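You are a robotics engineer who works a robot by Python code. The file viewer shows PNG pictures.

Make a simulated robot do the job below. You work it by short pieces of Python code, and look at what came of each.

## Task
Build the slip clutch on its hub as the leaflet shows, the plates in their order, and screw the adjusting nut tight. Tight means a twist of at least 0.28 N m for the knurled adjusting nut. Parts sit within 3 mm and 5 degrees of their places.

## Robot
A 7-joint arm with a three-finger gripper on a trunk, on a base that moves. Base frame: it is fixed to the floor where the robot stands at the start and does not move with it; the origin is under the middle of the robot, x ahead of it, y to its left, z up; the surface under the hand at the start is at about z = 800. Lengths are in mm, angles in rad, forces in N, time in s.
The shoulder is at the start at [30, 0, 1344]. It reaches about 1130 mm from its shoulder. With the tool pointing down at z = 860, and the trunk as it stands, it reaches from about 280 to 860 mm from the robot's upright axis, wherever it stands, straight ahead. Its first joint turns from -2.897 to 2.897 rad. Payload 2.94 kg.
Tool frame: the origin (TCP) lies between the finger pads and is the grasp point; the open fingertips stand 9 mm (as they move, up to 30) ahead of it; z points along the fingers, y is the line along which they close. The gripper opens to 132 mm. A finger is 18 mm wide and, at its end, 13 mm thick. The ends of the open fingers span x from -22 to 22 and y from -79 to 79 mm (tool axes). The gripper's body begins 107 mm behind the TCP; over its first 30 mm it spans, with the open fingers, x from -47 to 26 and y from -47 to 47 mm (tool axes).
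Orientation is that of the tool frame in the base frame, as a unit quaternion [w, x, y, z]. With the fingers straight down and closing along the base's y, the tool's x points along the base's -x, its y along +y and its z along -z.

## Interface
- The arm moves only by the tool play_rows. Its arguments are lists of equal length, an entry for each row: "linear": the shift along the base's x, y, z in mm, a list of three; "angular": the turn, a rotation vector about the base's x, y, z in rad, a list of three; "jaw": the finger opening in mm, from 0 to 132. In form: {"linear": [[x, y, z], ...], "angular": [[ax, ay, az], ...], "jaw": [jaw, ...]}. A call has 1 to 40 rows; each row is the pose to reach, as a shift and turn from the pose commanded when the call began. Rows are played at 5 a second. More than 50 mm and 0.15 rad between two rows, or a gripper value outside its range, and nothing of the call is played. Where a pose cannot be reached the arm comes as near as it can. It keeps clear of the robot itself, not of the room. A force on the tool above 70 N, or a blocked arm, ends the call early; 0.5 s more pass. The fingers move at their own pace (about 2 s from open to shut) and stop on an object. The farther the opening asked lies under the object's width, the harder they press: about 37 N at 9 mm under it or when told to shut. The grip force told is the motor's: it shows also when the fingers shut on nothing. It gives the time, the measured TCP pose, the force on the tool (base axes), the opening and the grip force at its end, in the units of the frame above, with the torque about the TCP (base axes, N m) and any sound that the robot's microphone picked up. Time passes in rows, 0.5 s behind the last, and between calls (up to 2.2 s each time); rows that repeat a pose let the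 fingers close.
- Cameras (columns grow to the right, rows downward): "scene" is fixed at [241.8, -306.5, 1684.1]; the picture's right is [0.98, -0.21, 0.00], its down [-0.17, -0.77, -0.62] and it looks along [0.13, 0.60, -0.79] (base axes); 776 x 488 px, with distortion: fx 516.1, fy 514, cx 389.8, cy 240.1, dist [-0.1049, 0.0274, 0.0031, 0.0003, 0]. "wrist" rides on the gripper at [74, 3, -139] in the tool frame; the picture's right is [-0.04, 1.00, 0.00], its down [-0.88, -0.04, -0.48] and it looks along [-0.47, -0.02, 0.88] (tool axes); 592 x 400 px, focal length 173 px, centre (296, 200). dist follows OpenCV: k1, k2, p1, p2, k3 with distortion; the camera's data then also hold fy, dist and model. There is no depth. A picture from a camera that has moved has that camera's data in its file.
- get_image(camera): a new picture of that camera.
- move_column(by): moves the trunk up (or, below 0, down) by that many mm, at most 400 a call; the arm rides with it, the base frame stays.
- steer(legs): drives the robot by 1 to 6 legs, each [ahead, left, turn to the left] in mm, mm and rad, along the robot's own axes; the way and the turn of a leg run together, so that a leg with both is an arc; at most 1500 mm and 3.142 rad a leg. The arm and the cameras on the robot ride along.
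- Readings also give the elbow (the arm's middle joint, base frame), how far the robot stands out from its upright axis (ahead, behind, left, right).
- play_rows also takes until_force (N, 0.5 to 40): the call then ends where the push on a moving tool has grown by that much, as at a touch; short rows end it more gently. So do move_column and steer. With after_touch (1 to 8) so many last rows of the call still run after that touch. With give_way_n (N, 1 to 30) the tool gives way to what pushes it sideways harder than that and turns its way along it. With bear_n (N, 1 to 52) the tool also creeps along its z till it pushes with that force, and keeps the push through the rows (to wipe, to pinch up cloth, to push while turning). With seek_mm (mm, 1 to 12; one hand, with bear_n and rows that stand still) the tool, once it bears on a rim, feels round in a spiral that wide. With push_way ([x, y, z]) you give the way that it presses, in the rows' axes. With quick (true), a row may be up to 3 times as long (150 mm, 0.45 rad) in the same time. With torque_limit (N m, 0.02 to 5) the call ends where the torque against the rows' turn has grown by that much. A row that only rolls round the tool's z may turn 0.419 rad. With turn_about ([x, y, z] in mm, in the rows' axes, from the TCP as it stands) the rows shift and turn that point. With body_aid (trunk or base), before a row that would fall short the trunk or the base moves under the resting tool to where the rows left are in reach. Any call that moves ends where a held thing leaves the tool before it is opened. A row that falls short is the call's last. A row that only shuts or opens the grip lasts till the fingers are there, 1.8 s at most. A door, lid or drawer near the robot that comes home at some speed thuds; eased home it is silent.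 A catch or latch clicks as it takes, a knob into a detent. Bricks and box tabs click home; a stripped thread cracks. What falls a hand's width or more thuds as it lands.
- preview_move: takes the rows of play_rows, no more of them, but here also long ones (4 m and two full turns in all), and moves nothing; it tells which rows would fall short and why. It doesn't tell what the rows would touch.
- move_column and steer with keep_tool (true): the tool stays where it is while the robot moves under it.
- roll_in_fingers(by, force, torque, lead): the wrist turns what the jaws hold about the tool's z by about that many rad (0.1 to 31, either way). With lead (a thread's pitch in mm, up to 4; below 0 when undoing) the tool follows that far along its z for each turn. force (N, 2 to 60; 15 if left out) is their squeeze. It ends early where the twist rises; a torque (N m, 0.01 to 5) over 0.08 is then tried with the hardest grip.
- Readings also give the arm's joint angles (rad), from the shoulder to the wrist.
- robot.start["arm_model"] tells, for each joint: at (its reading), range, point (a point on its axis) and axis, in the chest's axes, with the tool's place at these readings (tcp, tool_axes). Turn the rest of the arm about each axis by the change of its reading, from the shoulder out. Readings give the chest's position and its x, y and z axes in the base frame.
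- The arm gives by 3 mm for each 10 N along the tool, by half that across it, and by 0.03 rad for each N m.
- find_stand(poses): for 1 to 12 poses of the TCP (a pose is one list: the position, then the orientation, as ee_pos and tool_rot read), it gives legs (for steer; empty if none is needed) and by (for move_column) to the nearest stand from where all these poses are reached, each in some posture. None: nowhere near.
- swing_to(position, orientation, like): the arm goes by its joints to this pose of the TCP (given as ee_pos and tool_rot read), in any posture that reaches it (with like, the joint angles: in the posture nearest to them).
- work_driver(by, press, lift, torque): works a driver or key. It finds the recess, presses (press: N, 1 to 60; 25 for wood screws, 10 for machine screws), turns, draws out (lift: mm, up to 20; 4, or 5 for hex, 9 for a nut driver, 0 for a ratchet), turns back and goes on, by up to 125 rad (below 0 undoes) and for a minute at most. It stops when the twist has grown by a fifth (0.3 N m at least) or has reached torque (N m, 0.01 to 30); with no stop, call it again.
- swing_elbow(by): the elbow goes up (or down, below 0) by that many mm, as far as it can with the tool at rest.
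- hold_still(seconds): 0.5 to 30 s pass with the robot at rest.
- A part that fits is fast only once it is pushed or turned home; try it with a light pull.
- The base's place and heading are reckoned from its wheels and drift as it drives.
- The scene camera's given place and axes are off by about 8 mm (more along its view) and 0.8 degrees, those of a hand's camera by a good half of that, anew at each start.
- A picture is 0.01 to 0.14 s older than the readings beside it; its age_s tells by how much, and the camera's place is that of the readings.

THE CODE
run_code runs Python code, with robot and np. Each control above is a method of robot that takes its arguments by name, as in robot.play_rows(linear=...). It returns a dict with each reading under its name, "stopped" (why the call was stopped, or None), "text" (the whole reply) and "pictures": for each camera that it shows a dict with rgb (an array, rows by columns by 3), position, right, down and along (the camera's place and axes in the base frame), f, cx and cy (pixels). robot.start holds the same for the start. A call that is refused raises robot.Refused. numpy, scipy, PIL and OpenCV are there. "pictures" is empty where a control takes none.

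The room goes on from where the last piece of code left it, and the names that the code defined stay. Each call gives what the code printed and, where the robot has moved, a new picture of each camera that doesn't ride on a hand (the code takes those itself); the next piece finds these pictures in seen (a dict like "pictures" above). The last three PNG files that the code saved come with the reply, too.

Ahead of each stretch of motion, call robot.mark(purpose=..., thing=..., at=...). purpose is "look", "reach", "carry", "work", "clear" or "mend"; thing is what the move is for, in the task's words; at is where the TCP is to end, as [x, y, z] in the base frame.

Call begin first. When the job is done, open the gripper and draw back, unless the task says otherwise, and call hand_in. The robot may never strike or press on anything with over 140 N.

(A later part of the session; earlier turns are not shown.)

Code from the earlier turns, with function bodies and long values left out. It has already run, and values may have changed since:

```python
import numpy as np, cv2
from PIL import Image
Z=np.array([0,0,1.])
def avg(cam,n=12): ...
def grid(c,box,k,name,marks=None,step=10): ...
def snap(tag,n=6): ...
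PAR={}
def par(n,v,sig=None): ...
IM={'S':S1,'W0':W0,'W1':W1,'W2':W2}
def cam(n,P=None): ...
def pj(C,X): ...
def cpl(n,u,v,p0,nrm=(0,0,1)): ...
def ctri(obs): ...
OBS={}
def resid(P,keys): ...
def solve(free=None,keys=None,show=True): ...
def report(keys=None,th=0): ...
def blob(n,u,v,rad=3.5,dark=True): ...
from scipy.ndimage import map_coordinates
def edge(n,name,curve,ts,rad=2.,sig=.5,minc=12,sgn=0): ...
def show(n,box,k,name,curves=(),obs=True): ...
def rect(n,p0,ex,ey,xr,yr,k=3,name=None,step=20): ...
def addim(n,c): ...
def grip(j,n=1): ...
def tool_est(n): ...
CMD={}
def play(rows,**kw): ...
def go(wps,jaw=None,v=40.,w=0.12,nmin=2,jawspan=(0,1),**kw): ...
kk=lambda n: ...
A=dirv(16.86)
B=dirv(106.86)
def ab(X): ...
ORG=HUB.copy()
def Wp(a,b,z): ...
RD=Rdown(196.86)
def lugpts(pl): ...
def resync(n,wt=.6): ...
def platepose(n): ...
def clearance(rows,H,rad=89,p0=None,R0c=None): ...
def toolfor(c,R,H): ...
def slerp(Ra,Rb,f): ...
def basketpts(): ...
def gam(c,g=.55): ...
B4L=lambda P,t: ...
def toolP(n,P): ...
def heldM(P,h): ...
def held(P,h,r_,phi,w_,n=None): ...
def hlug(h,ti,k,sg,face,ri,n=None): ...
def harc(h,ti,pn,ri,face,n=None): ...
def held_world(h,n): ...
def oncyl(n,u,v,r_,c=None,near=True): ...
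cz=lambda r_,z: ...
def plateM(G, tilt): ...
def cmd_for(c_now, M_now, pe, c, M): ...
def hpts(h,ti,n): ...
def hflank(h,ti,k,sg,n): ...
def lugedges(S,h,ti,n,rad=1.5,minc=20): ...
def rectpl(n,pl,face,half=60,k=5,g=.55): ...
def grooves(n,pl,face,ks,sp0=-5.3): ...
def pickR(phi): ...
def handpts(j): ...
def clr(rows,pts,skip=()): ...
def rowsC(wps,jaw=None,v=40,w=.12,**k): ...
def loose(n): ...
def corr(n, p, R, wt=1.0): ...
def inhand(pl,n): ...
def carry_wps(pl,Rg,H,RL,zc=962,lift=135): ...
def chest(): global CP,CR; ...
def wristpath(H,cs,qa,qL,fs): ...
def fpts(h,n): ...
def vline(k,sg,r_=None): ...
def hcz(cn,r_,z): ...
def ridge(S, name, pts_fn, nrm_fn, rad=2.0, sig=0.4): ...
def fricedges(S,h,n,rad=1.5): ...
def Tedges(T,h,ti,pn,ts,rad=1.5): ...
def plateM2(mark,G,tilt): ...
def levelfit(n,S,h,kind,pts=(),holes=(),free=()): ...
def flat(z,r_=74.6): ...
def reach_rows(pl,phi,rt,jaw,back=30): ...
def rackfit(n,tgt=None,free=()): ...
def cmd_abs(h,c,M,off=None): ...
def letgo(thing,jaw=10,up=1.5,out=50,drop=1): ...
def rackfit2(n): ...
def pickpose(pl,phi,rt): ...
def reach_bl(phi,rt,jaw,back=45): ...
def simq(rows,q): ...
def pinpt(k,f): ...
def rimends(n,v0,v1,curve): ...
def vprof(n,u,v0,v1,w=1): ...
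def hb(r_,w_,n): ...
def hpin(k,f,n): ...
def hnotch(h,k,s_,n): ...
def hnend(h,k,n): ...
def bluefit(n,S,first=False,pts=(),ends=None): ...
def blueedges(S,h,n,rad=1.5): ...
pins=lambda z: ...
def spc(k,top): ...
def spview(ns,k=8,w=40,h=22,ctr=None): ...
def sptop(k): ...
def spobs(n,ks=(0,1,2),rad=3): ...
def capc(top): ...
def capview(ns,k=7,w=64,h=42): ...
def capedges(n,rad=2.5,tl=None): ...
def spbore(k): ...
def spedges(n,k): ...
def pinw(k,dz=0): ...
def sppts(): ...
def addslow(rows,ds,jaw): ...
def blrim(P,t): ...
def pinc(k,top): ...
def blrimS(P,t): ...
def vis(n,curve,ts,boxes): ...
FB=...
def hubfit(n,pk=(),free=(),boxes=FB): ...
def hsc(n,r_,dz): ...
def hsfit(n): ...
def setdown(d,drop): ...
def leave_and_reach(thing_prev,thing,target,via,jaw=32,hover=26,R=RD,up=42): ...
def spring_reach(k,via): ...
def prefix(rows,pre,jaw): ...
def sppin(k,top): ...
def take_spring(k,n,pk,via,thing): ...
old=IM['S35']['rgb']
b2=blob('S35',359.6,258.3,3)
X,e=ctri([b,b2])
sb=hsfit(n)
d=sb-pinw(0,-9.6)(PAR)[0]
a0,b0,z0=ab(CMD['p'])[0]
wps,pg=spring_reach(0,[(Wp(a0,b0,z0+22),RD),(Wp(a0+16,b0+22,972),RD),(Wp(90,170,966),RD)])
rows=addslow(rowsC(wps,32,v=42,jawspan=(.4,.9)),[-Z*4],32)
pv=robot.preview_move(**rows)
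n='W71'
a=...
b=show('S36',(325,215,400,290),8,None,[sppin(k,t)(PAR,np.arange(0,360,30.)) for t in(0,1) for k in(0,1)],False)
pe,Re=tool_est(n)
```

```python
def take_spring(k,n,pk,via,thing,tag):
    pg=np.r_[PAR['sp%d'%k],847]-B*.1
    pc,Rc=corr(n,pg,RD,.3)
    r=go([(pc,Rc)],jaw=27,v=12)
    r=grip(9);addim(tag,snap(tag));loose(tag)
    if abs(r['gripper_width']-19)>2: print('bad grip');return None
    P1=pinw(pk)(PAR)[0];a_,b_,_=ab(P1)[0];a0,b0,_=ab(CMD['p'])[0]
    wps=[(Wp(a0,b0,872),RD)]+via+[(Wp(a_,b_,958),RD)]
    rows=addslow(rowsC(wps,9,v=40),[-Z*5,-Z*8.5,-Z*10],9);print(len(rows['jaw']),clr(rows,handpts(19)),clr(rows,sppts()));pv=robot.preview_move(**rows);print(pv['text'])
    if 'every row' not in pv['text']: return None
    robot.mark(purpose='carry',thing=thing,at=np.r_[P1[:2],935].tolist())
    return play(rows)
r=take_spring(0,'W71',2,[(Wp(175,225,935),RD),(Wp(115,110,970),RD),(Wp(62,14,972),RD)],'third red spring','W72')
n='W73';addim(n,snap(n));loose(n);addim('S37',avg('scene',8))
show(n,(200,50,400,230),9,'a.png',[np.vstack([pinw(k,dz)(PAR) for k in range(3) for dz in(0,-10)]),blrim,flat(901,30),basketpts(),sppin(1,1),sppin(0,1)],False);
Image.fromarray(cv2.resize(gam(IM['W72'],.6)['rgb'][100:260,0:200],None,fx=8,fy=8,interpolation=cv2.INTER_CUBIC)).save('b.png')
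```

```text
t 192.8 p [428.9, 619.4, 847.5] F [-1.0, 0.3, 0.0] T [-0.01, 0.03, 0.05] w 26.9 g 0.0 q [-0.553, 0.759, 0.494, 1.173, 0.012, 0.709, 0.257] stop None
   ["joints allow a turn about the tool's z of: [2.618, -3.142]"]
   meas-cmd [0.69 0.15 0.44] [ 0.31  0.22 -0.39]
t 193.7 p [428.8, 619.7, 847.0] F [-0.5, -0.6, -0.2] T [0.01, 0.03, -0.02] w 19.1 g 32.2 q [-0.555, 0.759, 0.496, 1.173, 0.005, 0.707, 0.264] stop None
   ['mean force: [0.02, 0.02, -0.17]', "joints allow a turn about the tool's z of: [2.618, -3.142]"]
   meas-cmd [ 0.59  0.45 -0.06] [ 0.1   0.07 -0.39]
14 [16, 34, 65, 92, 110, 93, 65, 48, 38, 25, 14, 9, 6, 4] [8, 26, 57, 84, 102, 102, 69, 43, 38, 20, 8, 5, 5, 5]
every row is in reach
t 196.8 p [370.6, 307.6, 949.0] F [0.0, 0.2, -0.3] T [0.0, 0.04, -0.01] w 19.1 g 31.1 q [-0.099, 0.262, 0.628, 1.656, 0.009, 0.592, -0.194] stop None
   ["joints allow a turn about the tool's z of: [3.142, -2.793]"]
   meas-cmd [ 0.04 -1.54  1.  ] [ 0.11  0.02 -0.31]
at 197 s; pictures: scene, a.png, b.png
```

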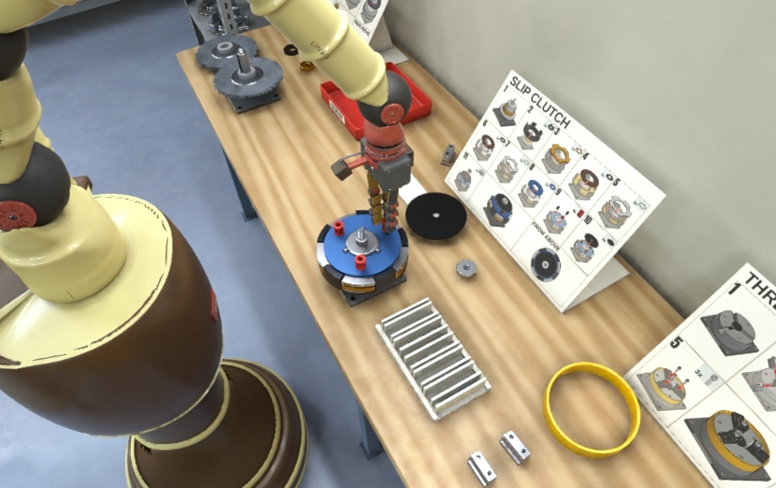

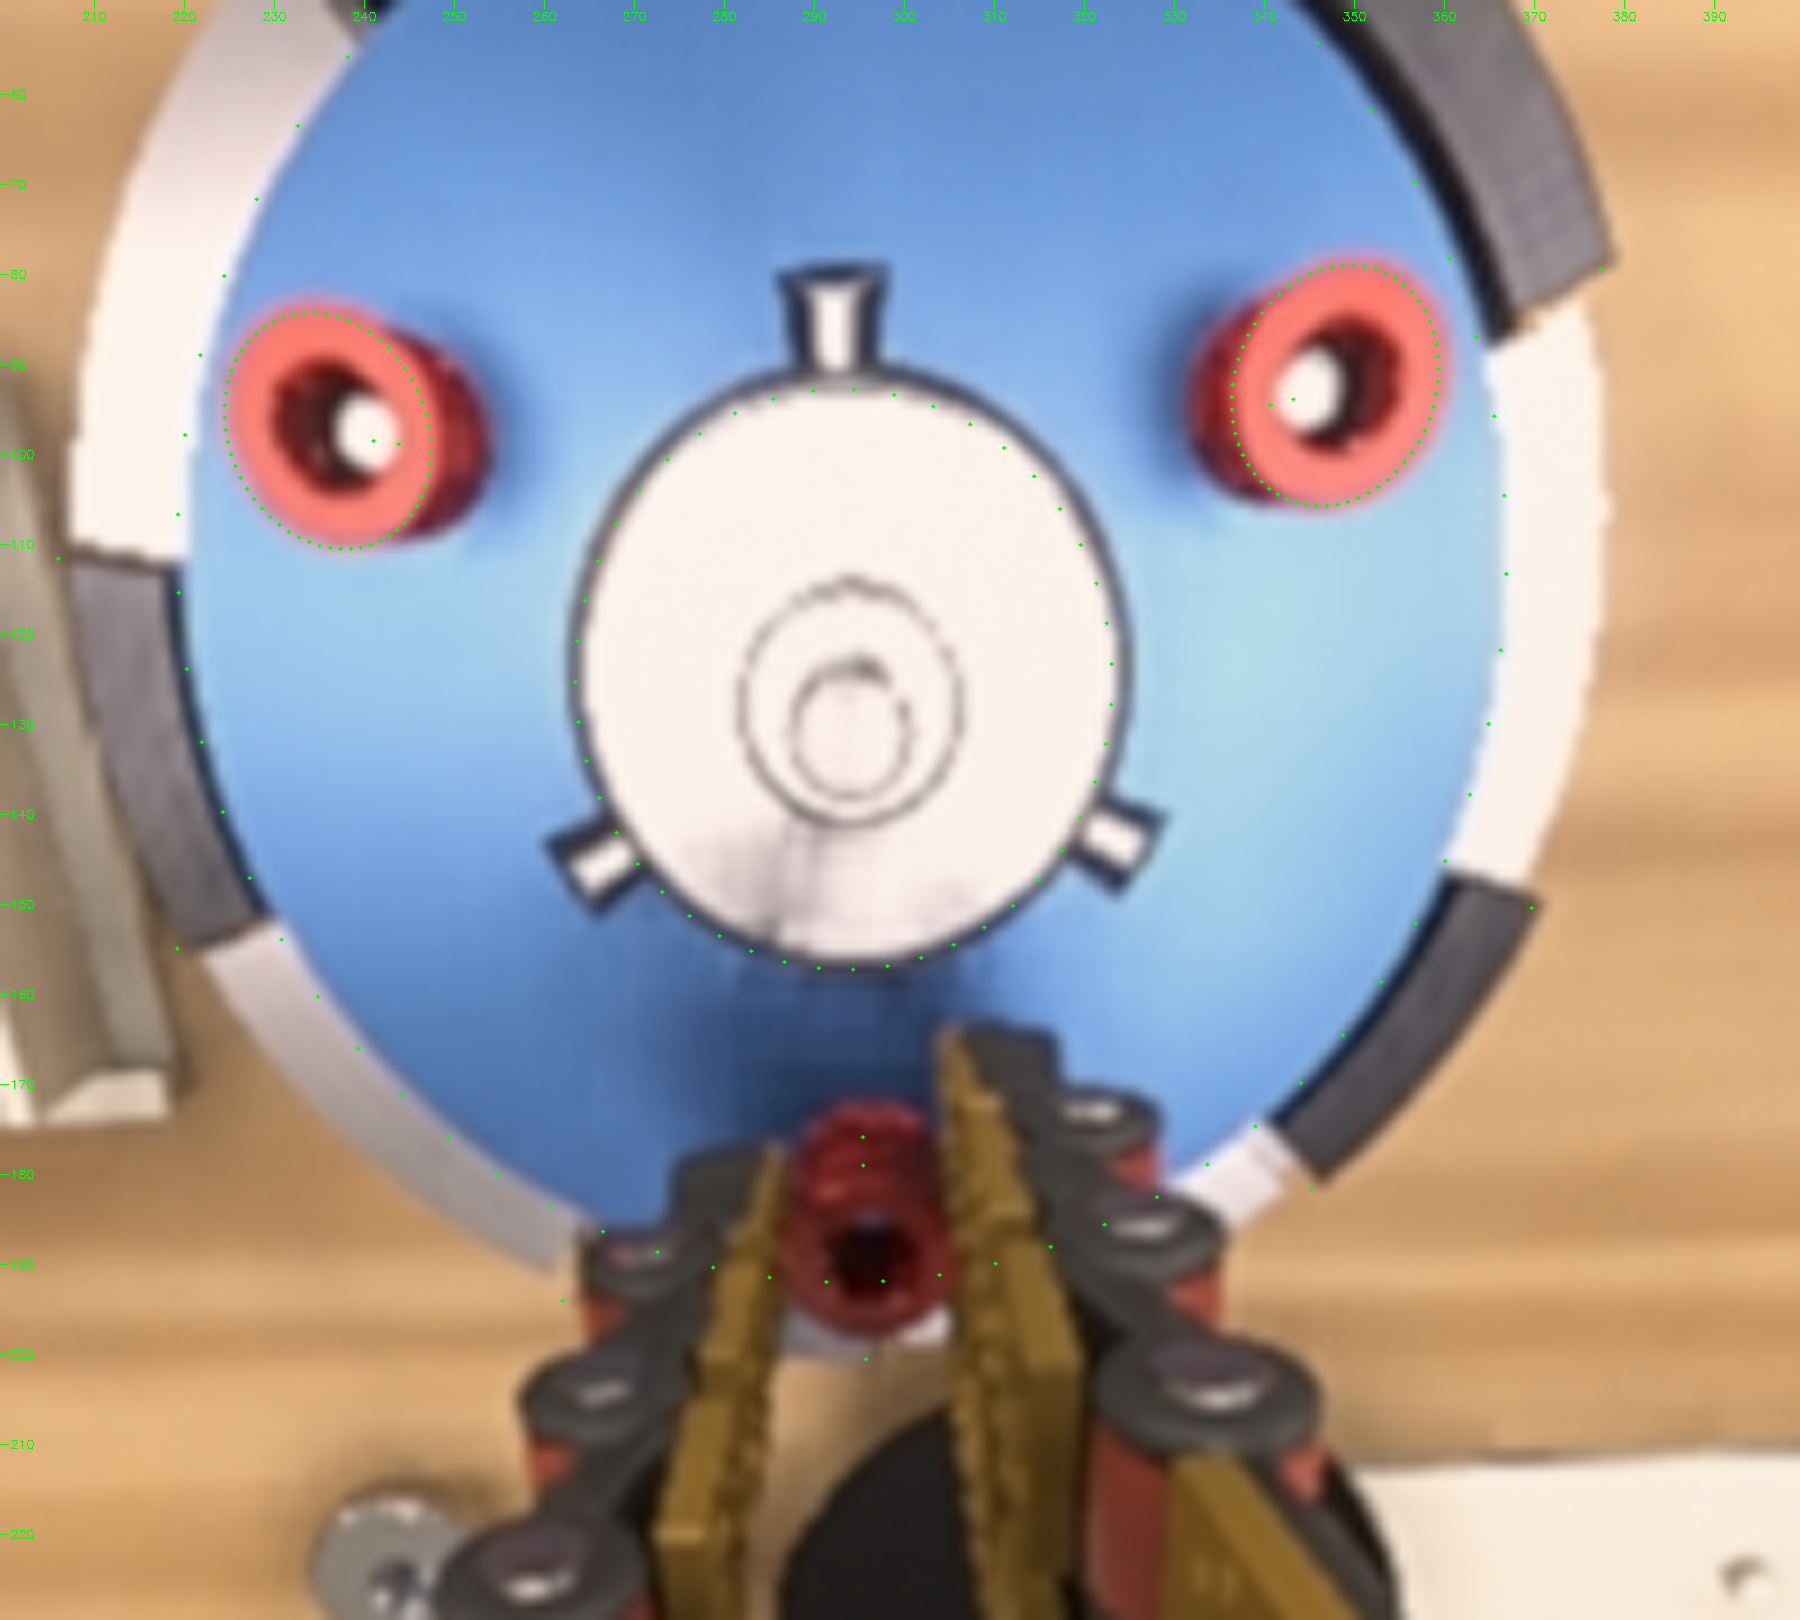

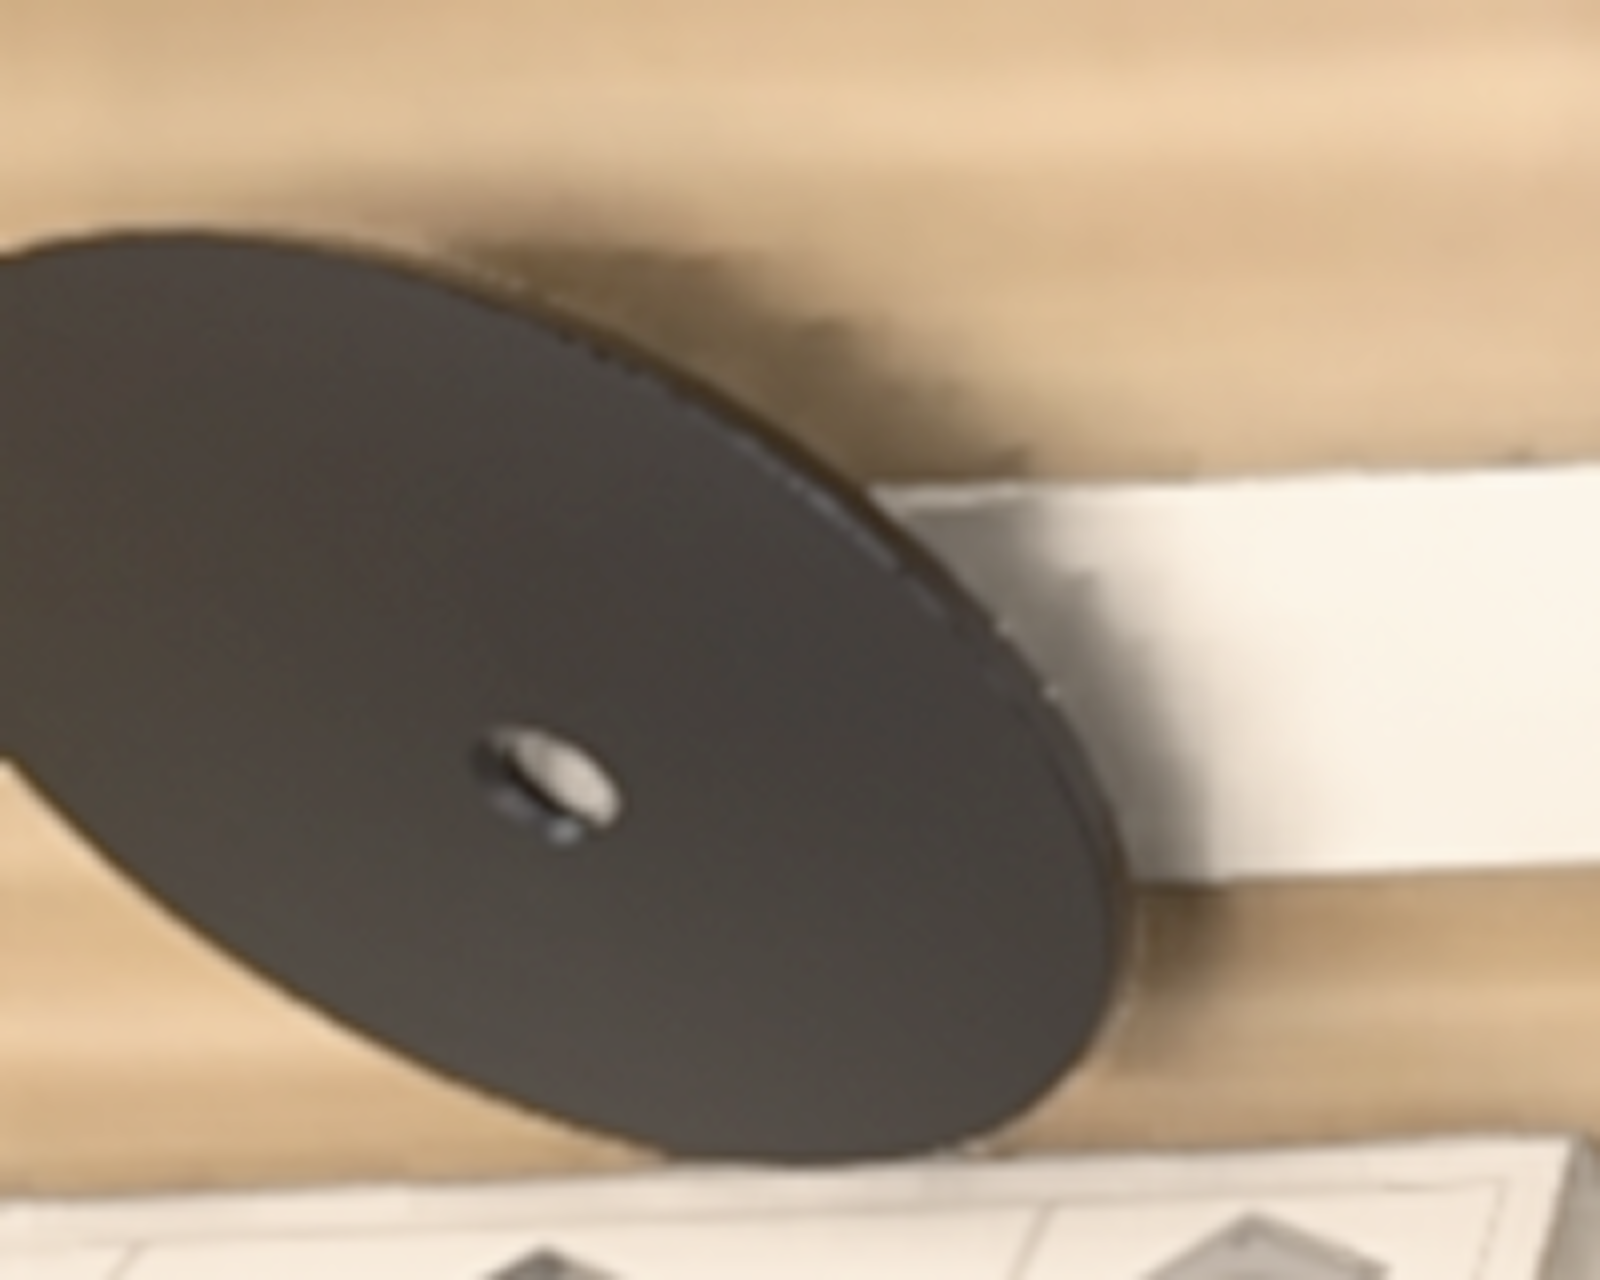

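```python
pe,Re=hubfit('W73',[],[],FB+[(222,80,255,112),(332,75,362,108)])
sb=hsfit('W73');d=sb-pinw(2)(PAR)[0];print('spring bottom - pin top (a,b,z)',np.round([d@A,d@B,d[2]],2))
for z,(u,v),nm in[(939.5,(294.0,130.7),'stud'),(913,(294.0,127.6),'collar'),(901,(294.0,123.8),'hub')]: print(nm,ab(cpl('W73',u,v,z)))
print('stud dia',np.linalg.norm(cpl('W73',287.3,130.7,939.5)-cpl('W73',300.6,130.7,939.5)),'collar dia',np.linalg.norm(cpl('W73',281.6,127.6,913)-cpl('W73',306.2,127.6,913)))
print(ab(cpl('W73',240.3,97.7,904.6)),ab(cpl('W73',344.7,92.8,904.6)),ab(np.vstack([pinw(k)(PAR) for k in range(3)])))
```

```text
dp_W73 [0.35, -0.23, 0.78, -0.0, -0.0, -0.0] +- [0.51, 0.51, 0.25, 0.0, 0.0, 0.0]
[(('W73', 'blw'), 45, 0.39)]
true-cmd [-0.11 -0.19  1.13] [ 0.09  0.01 -0.3 ]
hs [0.38, 0.25, 13.42] +- [0.29, 0.15, 0.59]
[(('W73', 'hsT'), 9, 0.26), (('W73', 'hsI'), 18, 0.43), (('W73', 'hsB'), 9, 0.48)]
spring bottom - pin top (a,b,z) [-0.5   0.41  7.94]
stud [[ -1.1   0.4 939.5]]
collar [[ -0.7   0.3 913. ]]
hub [[ -3.    0.4 901. ]]
stud dia 10.813555539413422 collar dia 23.346224436999726
[[-27.6 -47.9 904.6]] [[-27.2  48.  904.6]] [[-26.9  47.  904.6]
 [-27.4 -46.7 904.6]
 [ 54.   -0.3 904.6]]
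at 197 s; pictures: none, as the robot has not moved
```

```python
d=-1.0*A+.3*B
r=setdown(d,14.6)
n='W74';addim(n,snap(n));loose(n)
show(n,(220,120,380,230),7,'a.png',[],False);
```

```text
t 197.9 p [371.9, 309.9, 946.6] F [-0.5, 0.1, 1.4] T [-0.04, 0.01, -0.02] w 19.1 g 31.4 q [-0.103, 0.267, 0.628, 1.653, 0.003, 0.59, -0.188] stop stopped in row 3: the force on the tool changed by as much as was asked; the commanded pose now lies on the row's line, as far along as the tool got
   ["joints allow a turn about the tool's z of: [3.142, -2.793]", "stopped in row 3: the force on the tool changed by as much as was asked; the commanded pose now lies on the row's line, as far along as the tool got"]
   meas-cmd [0.76 0.75 0.27] [ 0.1   0.13 -0.31]
at 198 s; pictures: scene, a.png
```

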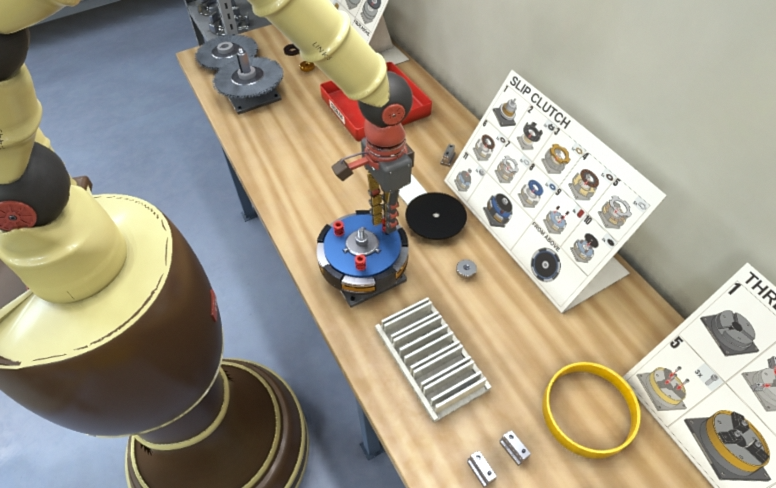

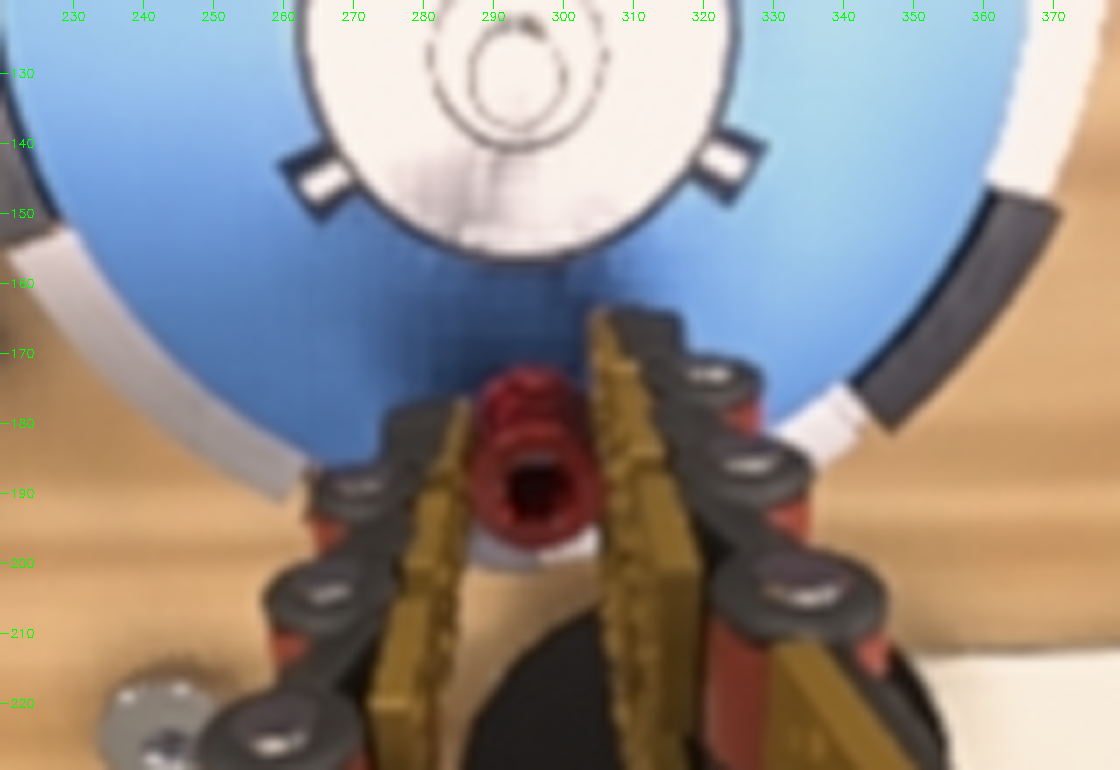

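```python
pe,Re=hubfit('W74',[],[],FB+[(220,78,255,112),(330,73,364,108)])
sb=hsfit('W74');print(ab(sb),ab(pe))
def cfit(n,z,c0,r0,ts=np.r_[0:360:10],rad=1.5,minc=10,nm='tmpc',sgn=0):
    par(nm,[c0[0],c0[1],r0],[10,10,10])
    f=lambda P,t:np.stack([P[nm][0]+P[nm][2]*np.cos(np.radians(t)),P[nm][1]+P[nm][2]*np.sin(np.radians(t)),0*t+z],1)
    for it in range(3):
        edge(n,nm,f,ts,rad=rad,minc=minc,sgn=sgn);solve(free=[nm],keys=[(n,nm)],show=False)
    e=resid(PAR,[(n,nm)])[0];OBS.pop((n,nm));return np.round(np.r_[ab(np.r_[PAR[nm][:2],z])[0],PAR[nm][2],len(e),np.std(e)*.5],2)
for n in('W73','W74'):
    print(n,'hub top',cfit(n,901,PAR['hub'],29.5,np.array([a+120*k+16.86 for k in range(3) for a in range(-45,46,9)]),1.2))
    print('  pin0',cfit(n,906,pinw(0)(PAR)[0],3.8,np.r_[200:400:15],1.5),'pin1',cfit(n,906,pinw(1)(PAR)[0],3.8,np.r_[0:200:15],1.5))
Image.fromarray(np.hstack([show(n,(270,160,320,205),18,None,[pinw(2,1.5)(PAR)],False) for n in('W73','W74')])).save('a.png')
addim('S38',avg('scene',8));show('S38',(365,205,410,250),18,'b.png',[pinw(2,1.5)(PAR),sppin(2,0)],False);
```

```text
dp_W74 [0.18, 0.11, 0.46, 0.0, -0.0, 0.0] +- [0.51, 0.51, 0.23, 0.0, 0.0, 0.0]
[(('W74', 'blw'), 45, 0.37)]
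true-cmd [-0.27  0.3   0.62] [ 0.11  0.05 -0.3 ]
hs [0.21, 0.18, 13.62] +- [0.29, 0.15, 0.59]
[(('W74', 'hsT'), 9, 0.17), (('W74', 'hsI'), 18, 0.43), (('W74', 'hsB'), 9, 0.54)]
[[ 54.2   0.4 910.1]] [[ 54.4   0.1 947. ]]
W73 hub top [ -0.5    0.3  901.    29.69  33.     0.13]
  pin0 [-26.9   48.   906.     3.13  14.     0.12] pin1 [-27.5  -47.6  906.     3.01  14.     0.06]
W74 hub top [ -0.6    0.2  901.    29.7   33.     0.15]
  pin0 [-27.    47.8  906.     3.16  14.     0.09] pin1 [-27.7  -47.9  906.     2.98  14.     0.08]
at 198 s; pictures: a.png, b.png
```

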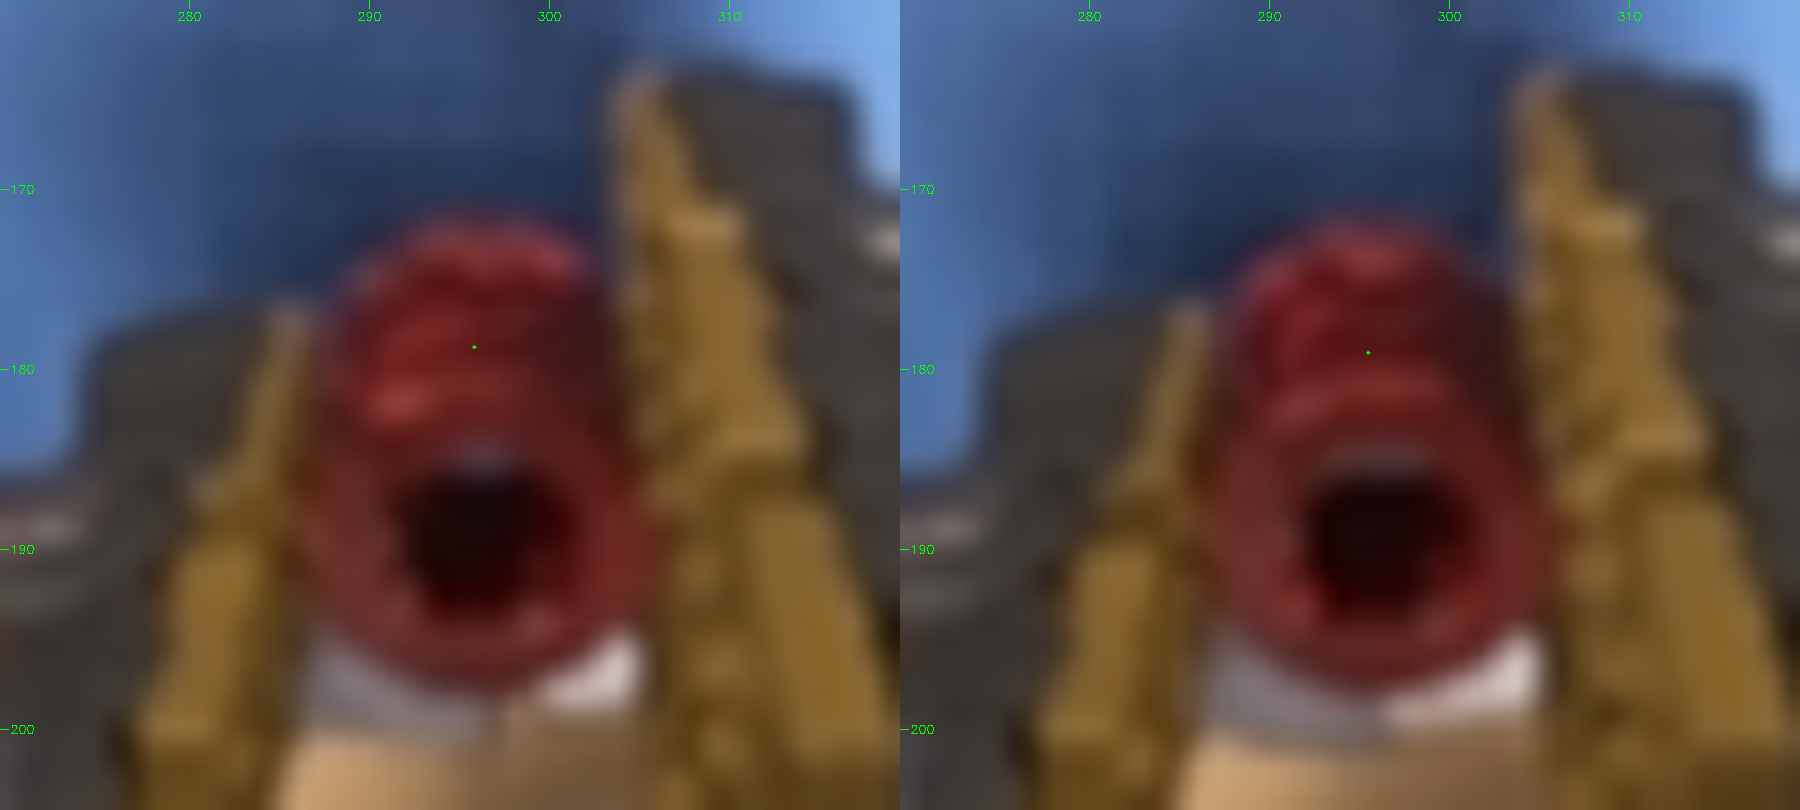

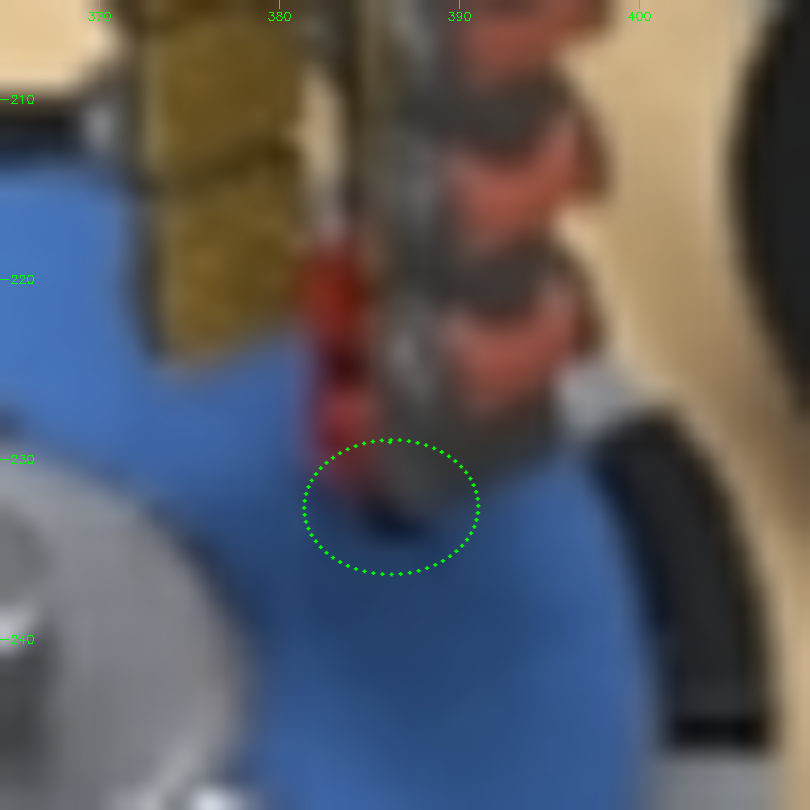

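```python
c=.8*A-1.0*B
ds=[c+Z*.4,c-Z*1,c-Z*4,c-Z*8,c-Z*11,c-Z*12]
r=play(dict(linear=[x.tolist() for x in ds],angular=[[0,0,0]]*len(ds),jaw=[9]*len(ds)),until_force=6)
n='W75';addim(n,snap(n));loose(n)
show(n,(220,120,380,230),7,'a.png',[],False);
```

```text
t 199.2 p [372.4, 310.2, 945.2] F [-0.8, -1.2, 1.0] T [-0.02, 0.05, -0.04] w 19.1 g 31.2 q [-0.101, 0.269, 0.628, 1.651, 0.007, 0.592, -0.192] stop stopped in row 4: the force on the tool changed by as much as was asked; the commanded pose now lies on the row's line, as far along as the tool got
   ["joints allow a turn about the tool's z of: [3.142, -2.793]", "stopped in row 4: the force on the tool changed by as much as was asked; the commanded pose now lies on the row's line, as far along as the tool got"]
   meas-cmd [ 0.2   1.78 -0.  ] [ 0.1   0.13 -0.31]
at 199 s; pictures: scene, a.png
```

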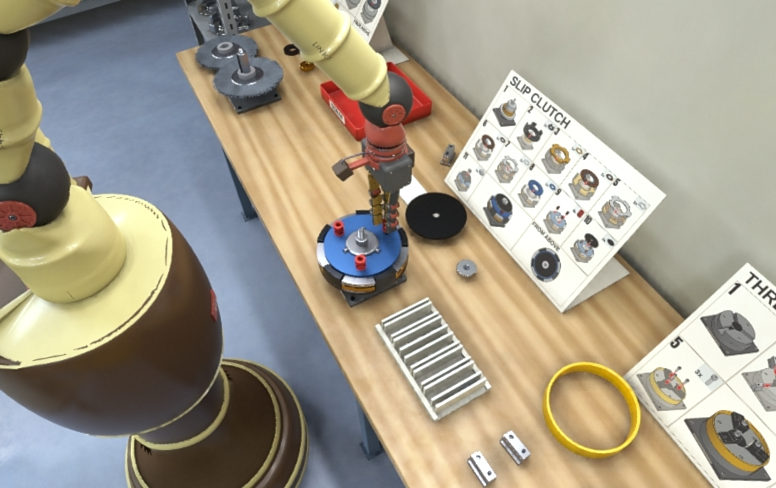

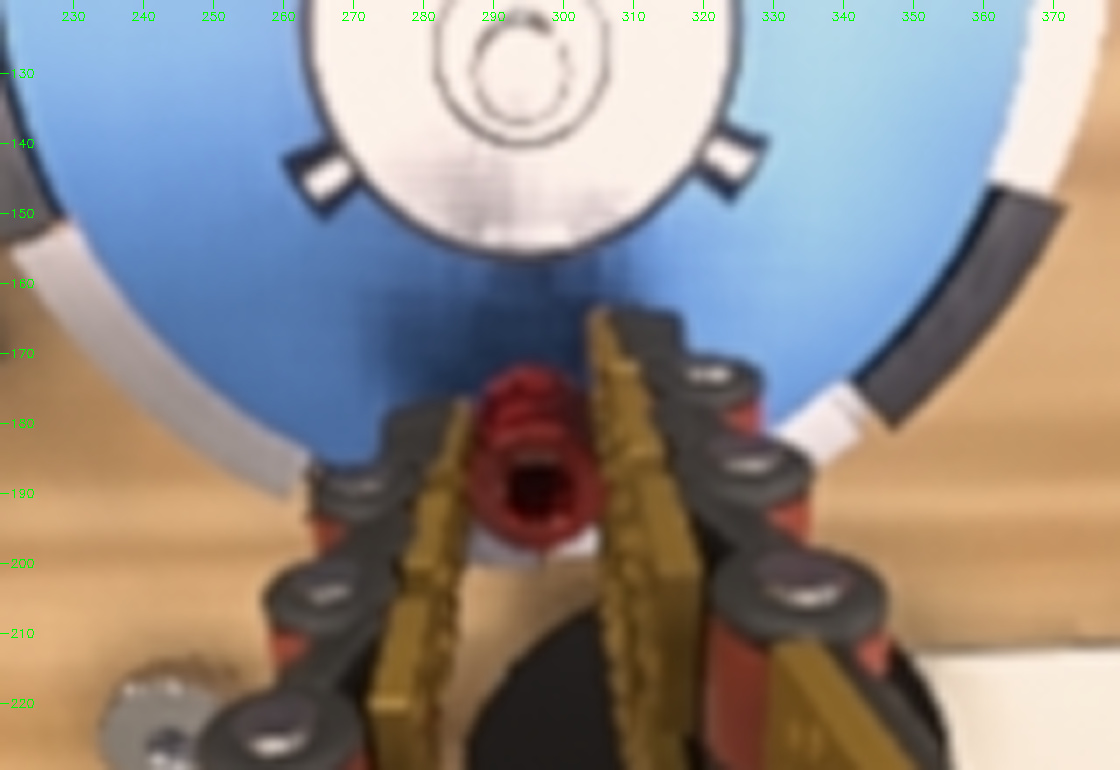

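```python
pe,Re=hubfit('W75',[],[],FB+[(220,78,255,112),(330,73,364,108)])
sb=hsfit('W75');print(ab(sb),ab(pe))
n='W75'
print(n,'hub top',cfit(n,901,PAR['hub'],29.5,np.array([a+120*k+16.86 for k in range(3) for a in range(-45,46,9)]),1.2))
print('  pin0',cfit(n,907,pinw(0)(PAR)[0],3.3,np.r_[200:400:15],1.5),'pin1',cfit(n,907,pinw(1)(PAR)[0],3.3,np.r_[0:200:15],1.5))
for n in('W67','W70','W66','W69'):
    print(n,ab(tool_est(n)[0]))
print('W66 pin0',cfit('W66',907,pinw(0)(PAR)[0],3.5,np.r_[0:360:15],1.5),'W67 pin0',cfit('W67',907,pinw(0)(PAR)[0],3.5,np.r_[0:360:15],1.5))
for k in range(3):
    b=[blob(S,*pj(cam(S),pinw(k)(PAR))[0],3,False) for S in(['S30'] if k<2 else ['S30','S34','S35','S36'])];print(k,[ab(cpl(*x,905.5))[0].round(1) for x in b])
Image.fromarray(np.hstack([grid(gam(IM[n],.6),(280,165,312,202),15,None) for n in('W73','W74','W75','W70')])).save('a.png')
print(robot.hold_still.__doc__)
```

```text
dp_W75 [-0.22, -0.04, 0.85, -0.0, 0.0, 0.0] +- [0.51, 0.51, 0.24, 0.0, 0.0, 0.0]
[(('W75', 'blw'), 43, 0.37)]
true-cmd [-0.59  0.73  1.91] [ 0.09  0.16 -0.3 ]
hs [0.23, 0.33, 13.55] +- [0.3, 0.15, 0.59]
[(('W75', 'hsT'), 9, 0.26), (('W75', 'hsI'), 18, 0.41), (('W75', 'hsB'), 8, 0.56)]
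[[ 54.7   0.  910.4]] [[ 55.1  -0.4 947.1]]
W75 hub top [ -0.5    0.3  901.    29.64  33.     0.17]
  pin0 [-26.8   47.8  907.     3.07  14.     0.07] pin1 [-27.6  -47.4  907.     2.94  14.     0.12]
W67 [[-27.3 -47.  933.8]]
W70 [[-26.9  46.2 934.8]]
W66 [[-27.3 -46.9 946.6]]
W69 [[-26.5  47.6 947.4]]
W66 pin0 [-27.9   46.4  907.     3.59  24.     0.39] W67 pin0 [-28.1   46.3  907.     3.71  24.     0.35]
0 [array([-27.8,  46.3, 905.5])]
1 [array([-28.2, -46.9, 905.5])]
2 [array([ 52.6,  -1. , 905.5]), array([ 52.3,  -1.1, 905.5]), array([ 52.7,  -1.1, 905.5]), array([ 52.5,  -1. , 905.5])]
None
at 199 s; pictures: a.png
```

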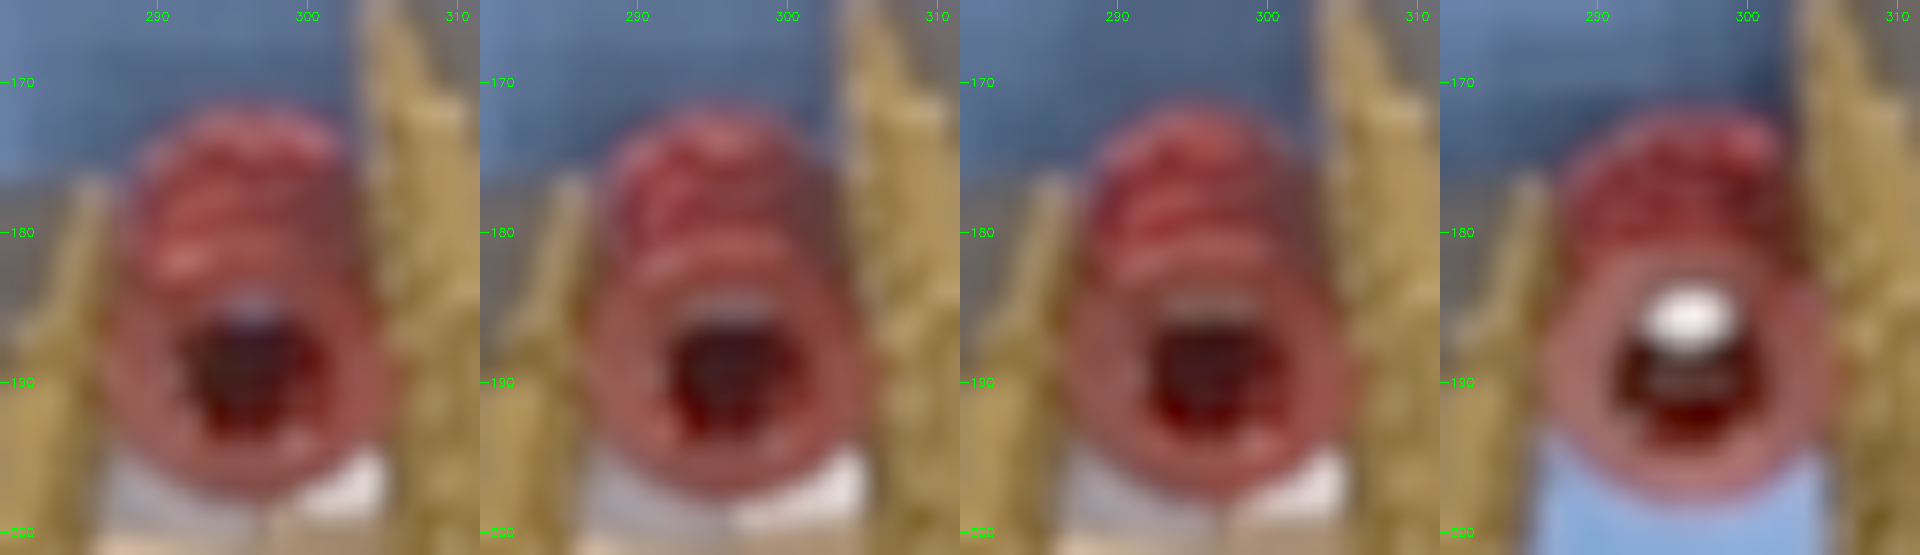

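```python
c=-1.9*A+.2*B
robot.mark(purpose='mend',thing='third red spring',at=(CMD['p']+c-Z*10.5).tolist())
ds=[c*.6+Z*1.8,c+Z*1.5,c-Z*1,c-Z*4,c-Z*8,c-Z*10.3]
r=play(dict(linear=[x.tolist() for x in ds],angular=[[0,0,0]]*len(ds),jaw=[9]*len(ds)),until_force=8)
n='W76';addim(n,snap(n));loose(n)
pe,Re=hubfit(n,[],[],FB+[(214,76,255,115),(330,70,370,112)]);sb=hsfit(n);print(ab(sb),ab(pe))
show(n,(220,120,380,230),7,'a.png',[],False);
```

```text
t 200.8 p [370.5, 309.1, 936.9] F [-2.7, -1.0, 0.8] T [-0.01, 0.06, 0.04] w 19.1 g 31.2 q [-0.099, 0.283, 0.637, 1.648, 0.007, 0.574, -0.194] stop None
   ["joints allow a turn about the tool's z of: [3.142, -2.793]"]
   meas-cmd [0.18 1.04 2.  ] [ 0.19  0.26 -0.18]
dp_W76 [-0.27, 0.21, 1.32, 0.0, 0.0, 0.0] +- [0.49, 0.5, 0.22, 0.0, 0.0, 0.0]
[(('W76', 'blw'), 40, 0.34)]
true-cmd [-0.06  0.2   1.4 ] [ 0.17  0.25 -0.32]
hs [0.04, 0.34, 13.92] +- [0.29, 0.15, 0.59]
[(('W76', 'hsT'), 8, 0.29), (('W76', 'hsI'), 14, 0.29), (('W76', 'hsB'), 9, 0.28)]
[[ 53.4  -0.4 899.2]] [[ 53.5  -0.9 936.3]]
at 201 s; pictures: scene, a.png
```

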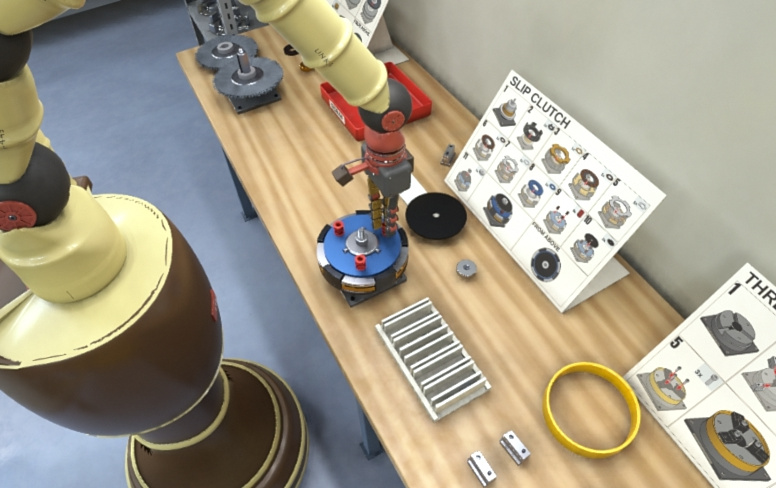

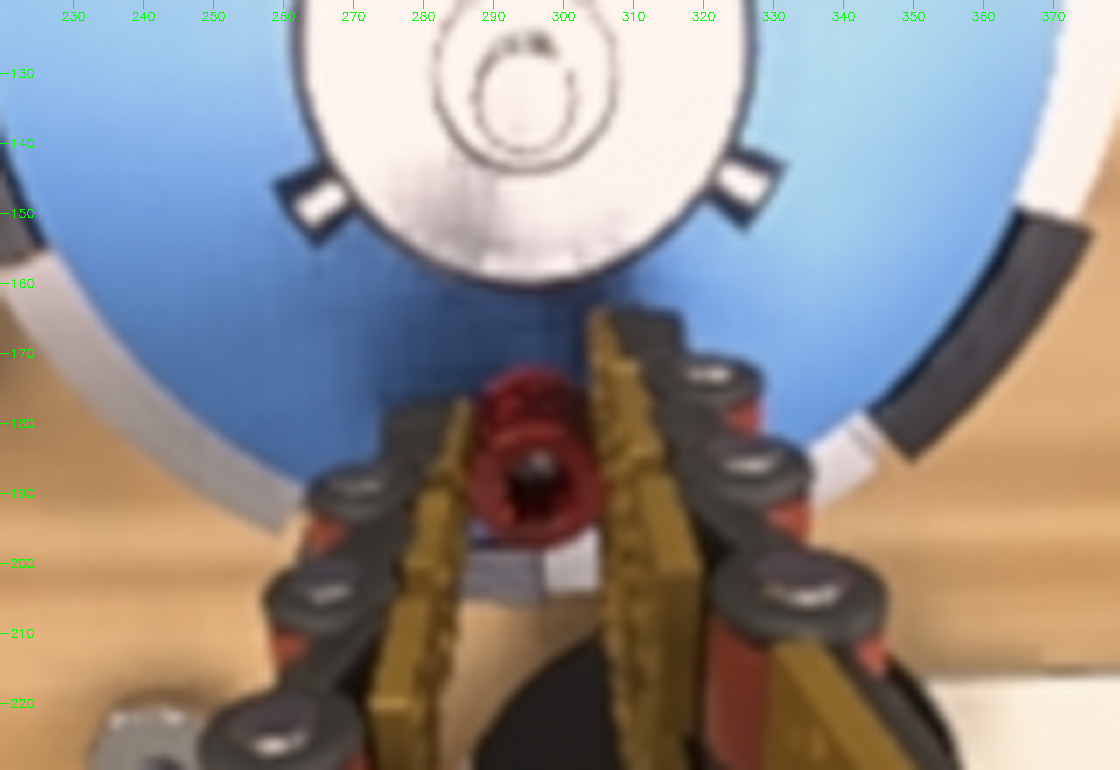

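```python
addim('S39',avg('scene',8));pe,Re=tool_est('W76')
cb=np.array([[x,y,z] for x in(62,96) for y in(-14,20) for z in(-130,-164)],float)
a=show('S39',(315,145,385,205),12,None,[pe+cb@Re.T,(pe+Re@[74,3,-139])[None]],False)
p2,R2=tool_est('W56');b=show('S25',(245,145,315,205),12,None,[p2+cb@R2.T,(p2+R2@[74,3,-139])[None]],False)
Image.fromarray(np.hstack([a,b])).save('a.png')
# bench height from the wood grain
def grain(n,z,ar,br):
    aa,bb=np.meshgrid(np.arange(*ar,.7),np.arange(*br,2.));X=ORG+aa.reshape(-1,1)*A+bb.reshape(-1,1)*B+z*Z;X[:,2]=z;uv=pj(cam(n),X)
    v=map_coordinates(IM[n]['rgb'].astype(float).mean(2),[uv[:,1],uv[:,0]],order=1).reshape(aa.shape)
    from scipy.ndimage import gaussian_filter
    v=gaussian_filter(v,(1.5,2.5))-gaussian_filter(v,(6,18));return (v-v.mean())/v.std()
for n1,n2,ar,br in[('W71','S36',(60,165),(130,230)),('W71','W69',(70,165),(130,200)),('W72','W73',(95,165),(110,200)),('W68','W66',(70,165),(130,200)),('W71','W42',(90,165),(150,250))]:
    zs=np.arange(794,815,1.);cc=[(grain(n1,z,ar,br)*grain(n2,z,ar,br)).mean() for z in zs];print(n1,n2,zs[np.argmax(cc)],np.round(cc[::2],3))
for n in('W71','W72','W64','W9'):
    C=cam(n);print(n,np.round(ab(C['p'])[0]))
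im=rect('W71',Wp(0,0,807.6),B,-A,(90,320),(-240,-160),7);im2=rect('W9',Wp(0,0,807.6),B,-A,(90,320),(-240,-160),7)
Image.fromarray(np.vstack([im,im2])).save('b.png')
```

```text
W71 S36 807.0 [0.22 0.25 0.28 0.3  0.31 0.32 0.33 0.33 0.32 0.3  0.26]
W71 W69 801.0 [ 0.12  0.17  0.2   0.22  0.21  0.19  0.15  0.1   0.05 -0.   -0.05]
W72 W73 800.0 [0.83 0.91 0.96 0.98 0.96 0.9  0.81 0.69 0.55 0.39 0.19]
W68 W66 799.0 [ 0.24  0.3   0.35  0.35  0.33  0.27  0.18  0.07 -0.04 -0.17 -0.26]
W71 W42 809.0 [-0.04 -0.01  0.    0.   -0.01 -0.01  0.    0.01  0.01 -0.   -0.  ]
W71 [ 128.  282. 1013.]
W72 [127. 280. 989.]
W64 [ 124.  191. 1014.]
W9 [ -19.  259. 1010.]
at 201 s; pictures: a.png, b.png
```

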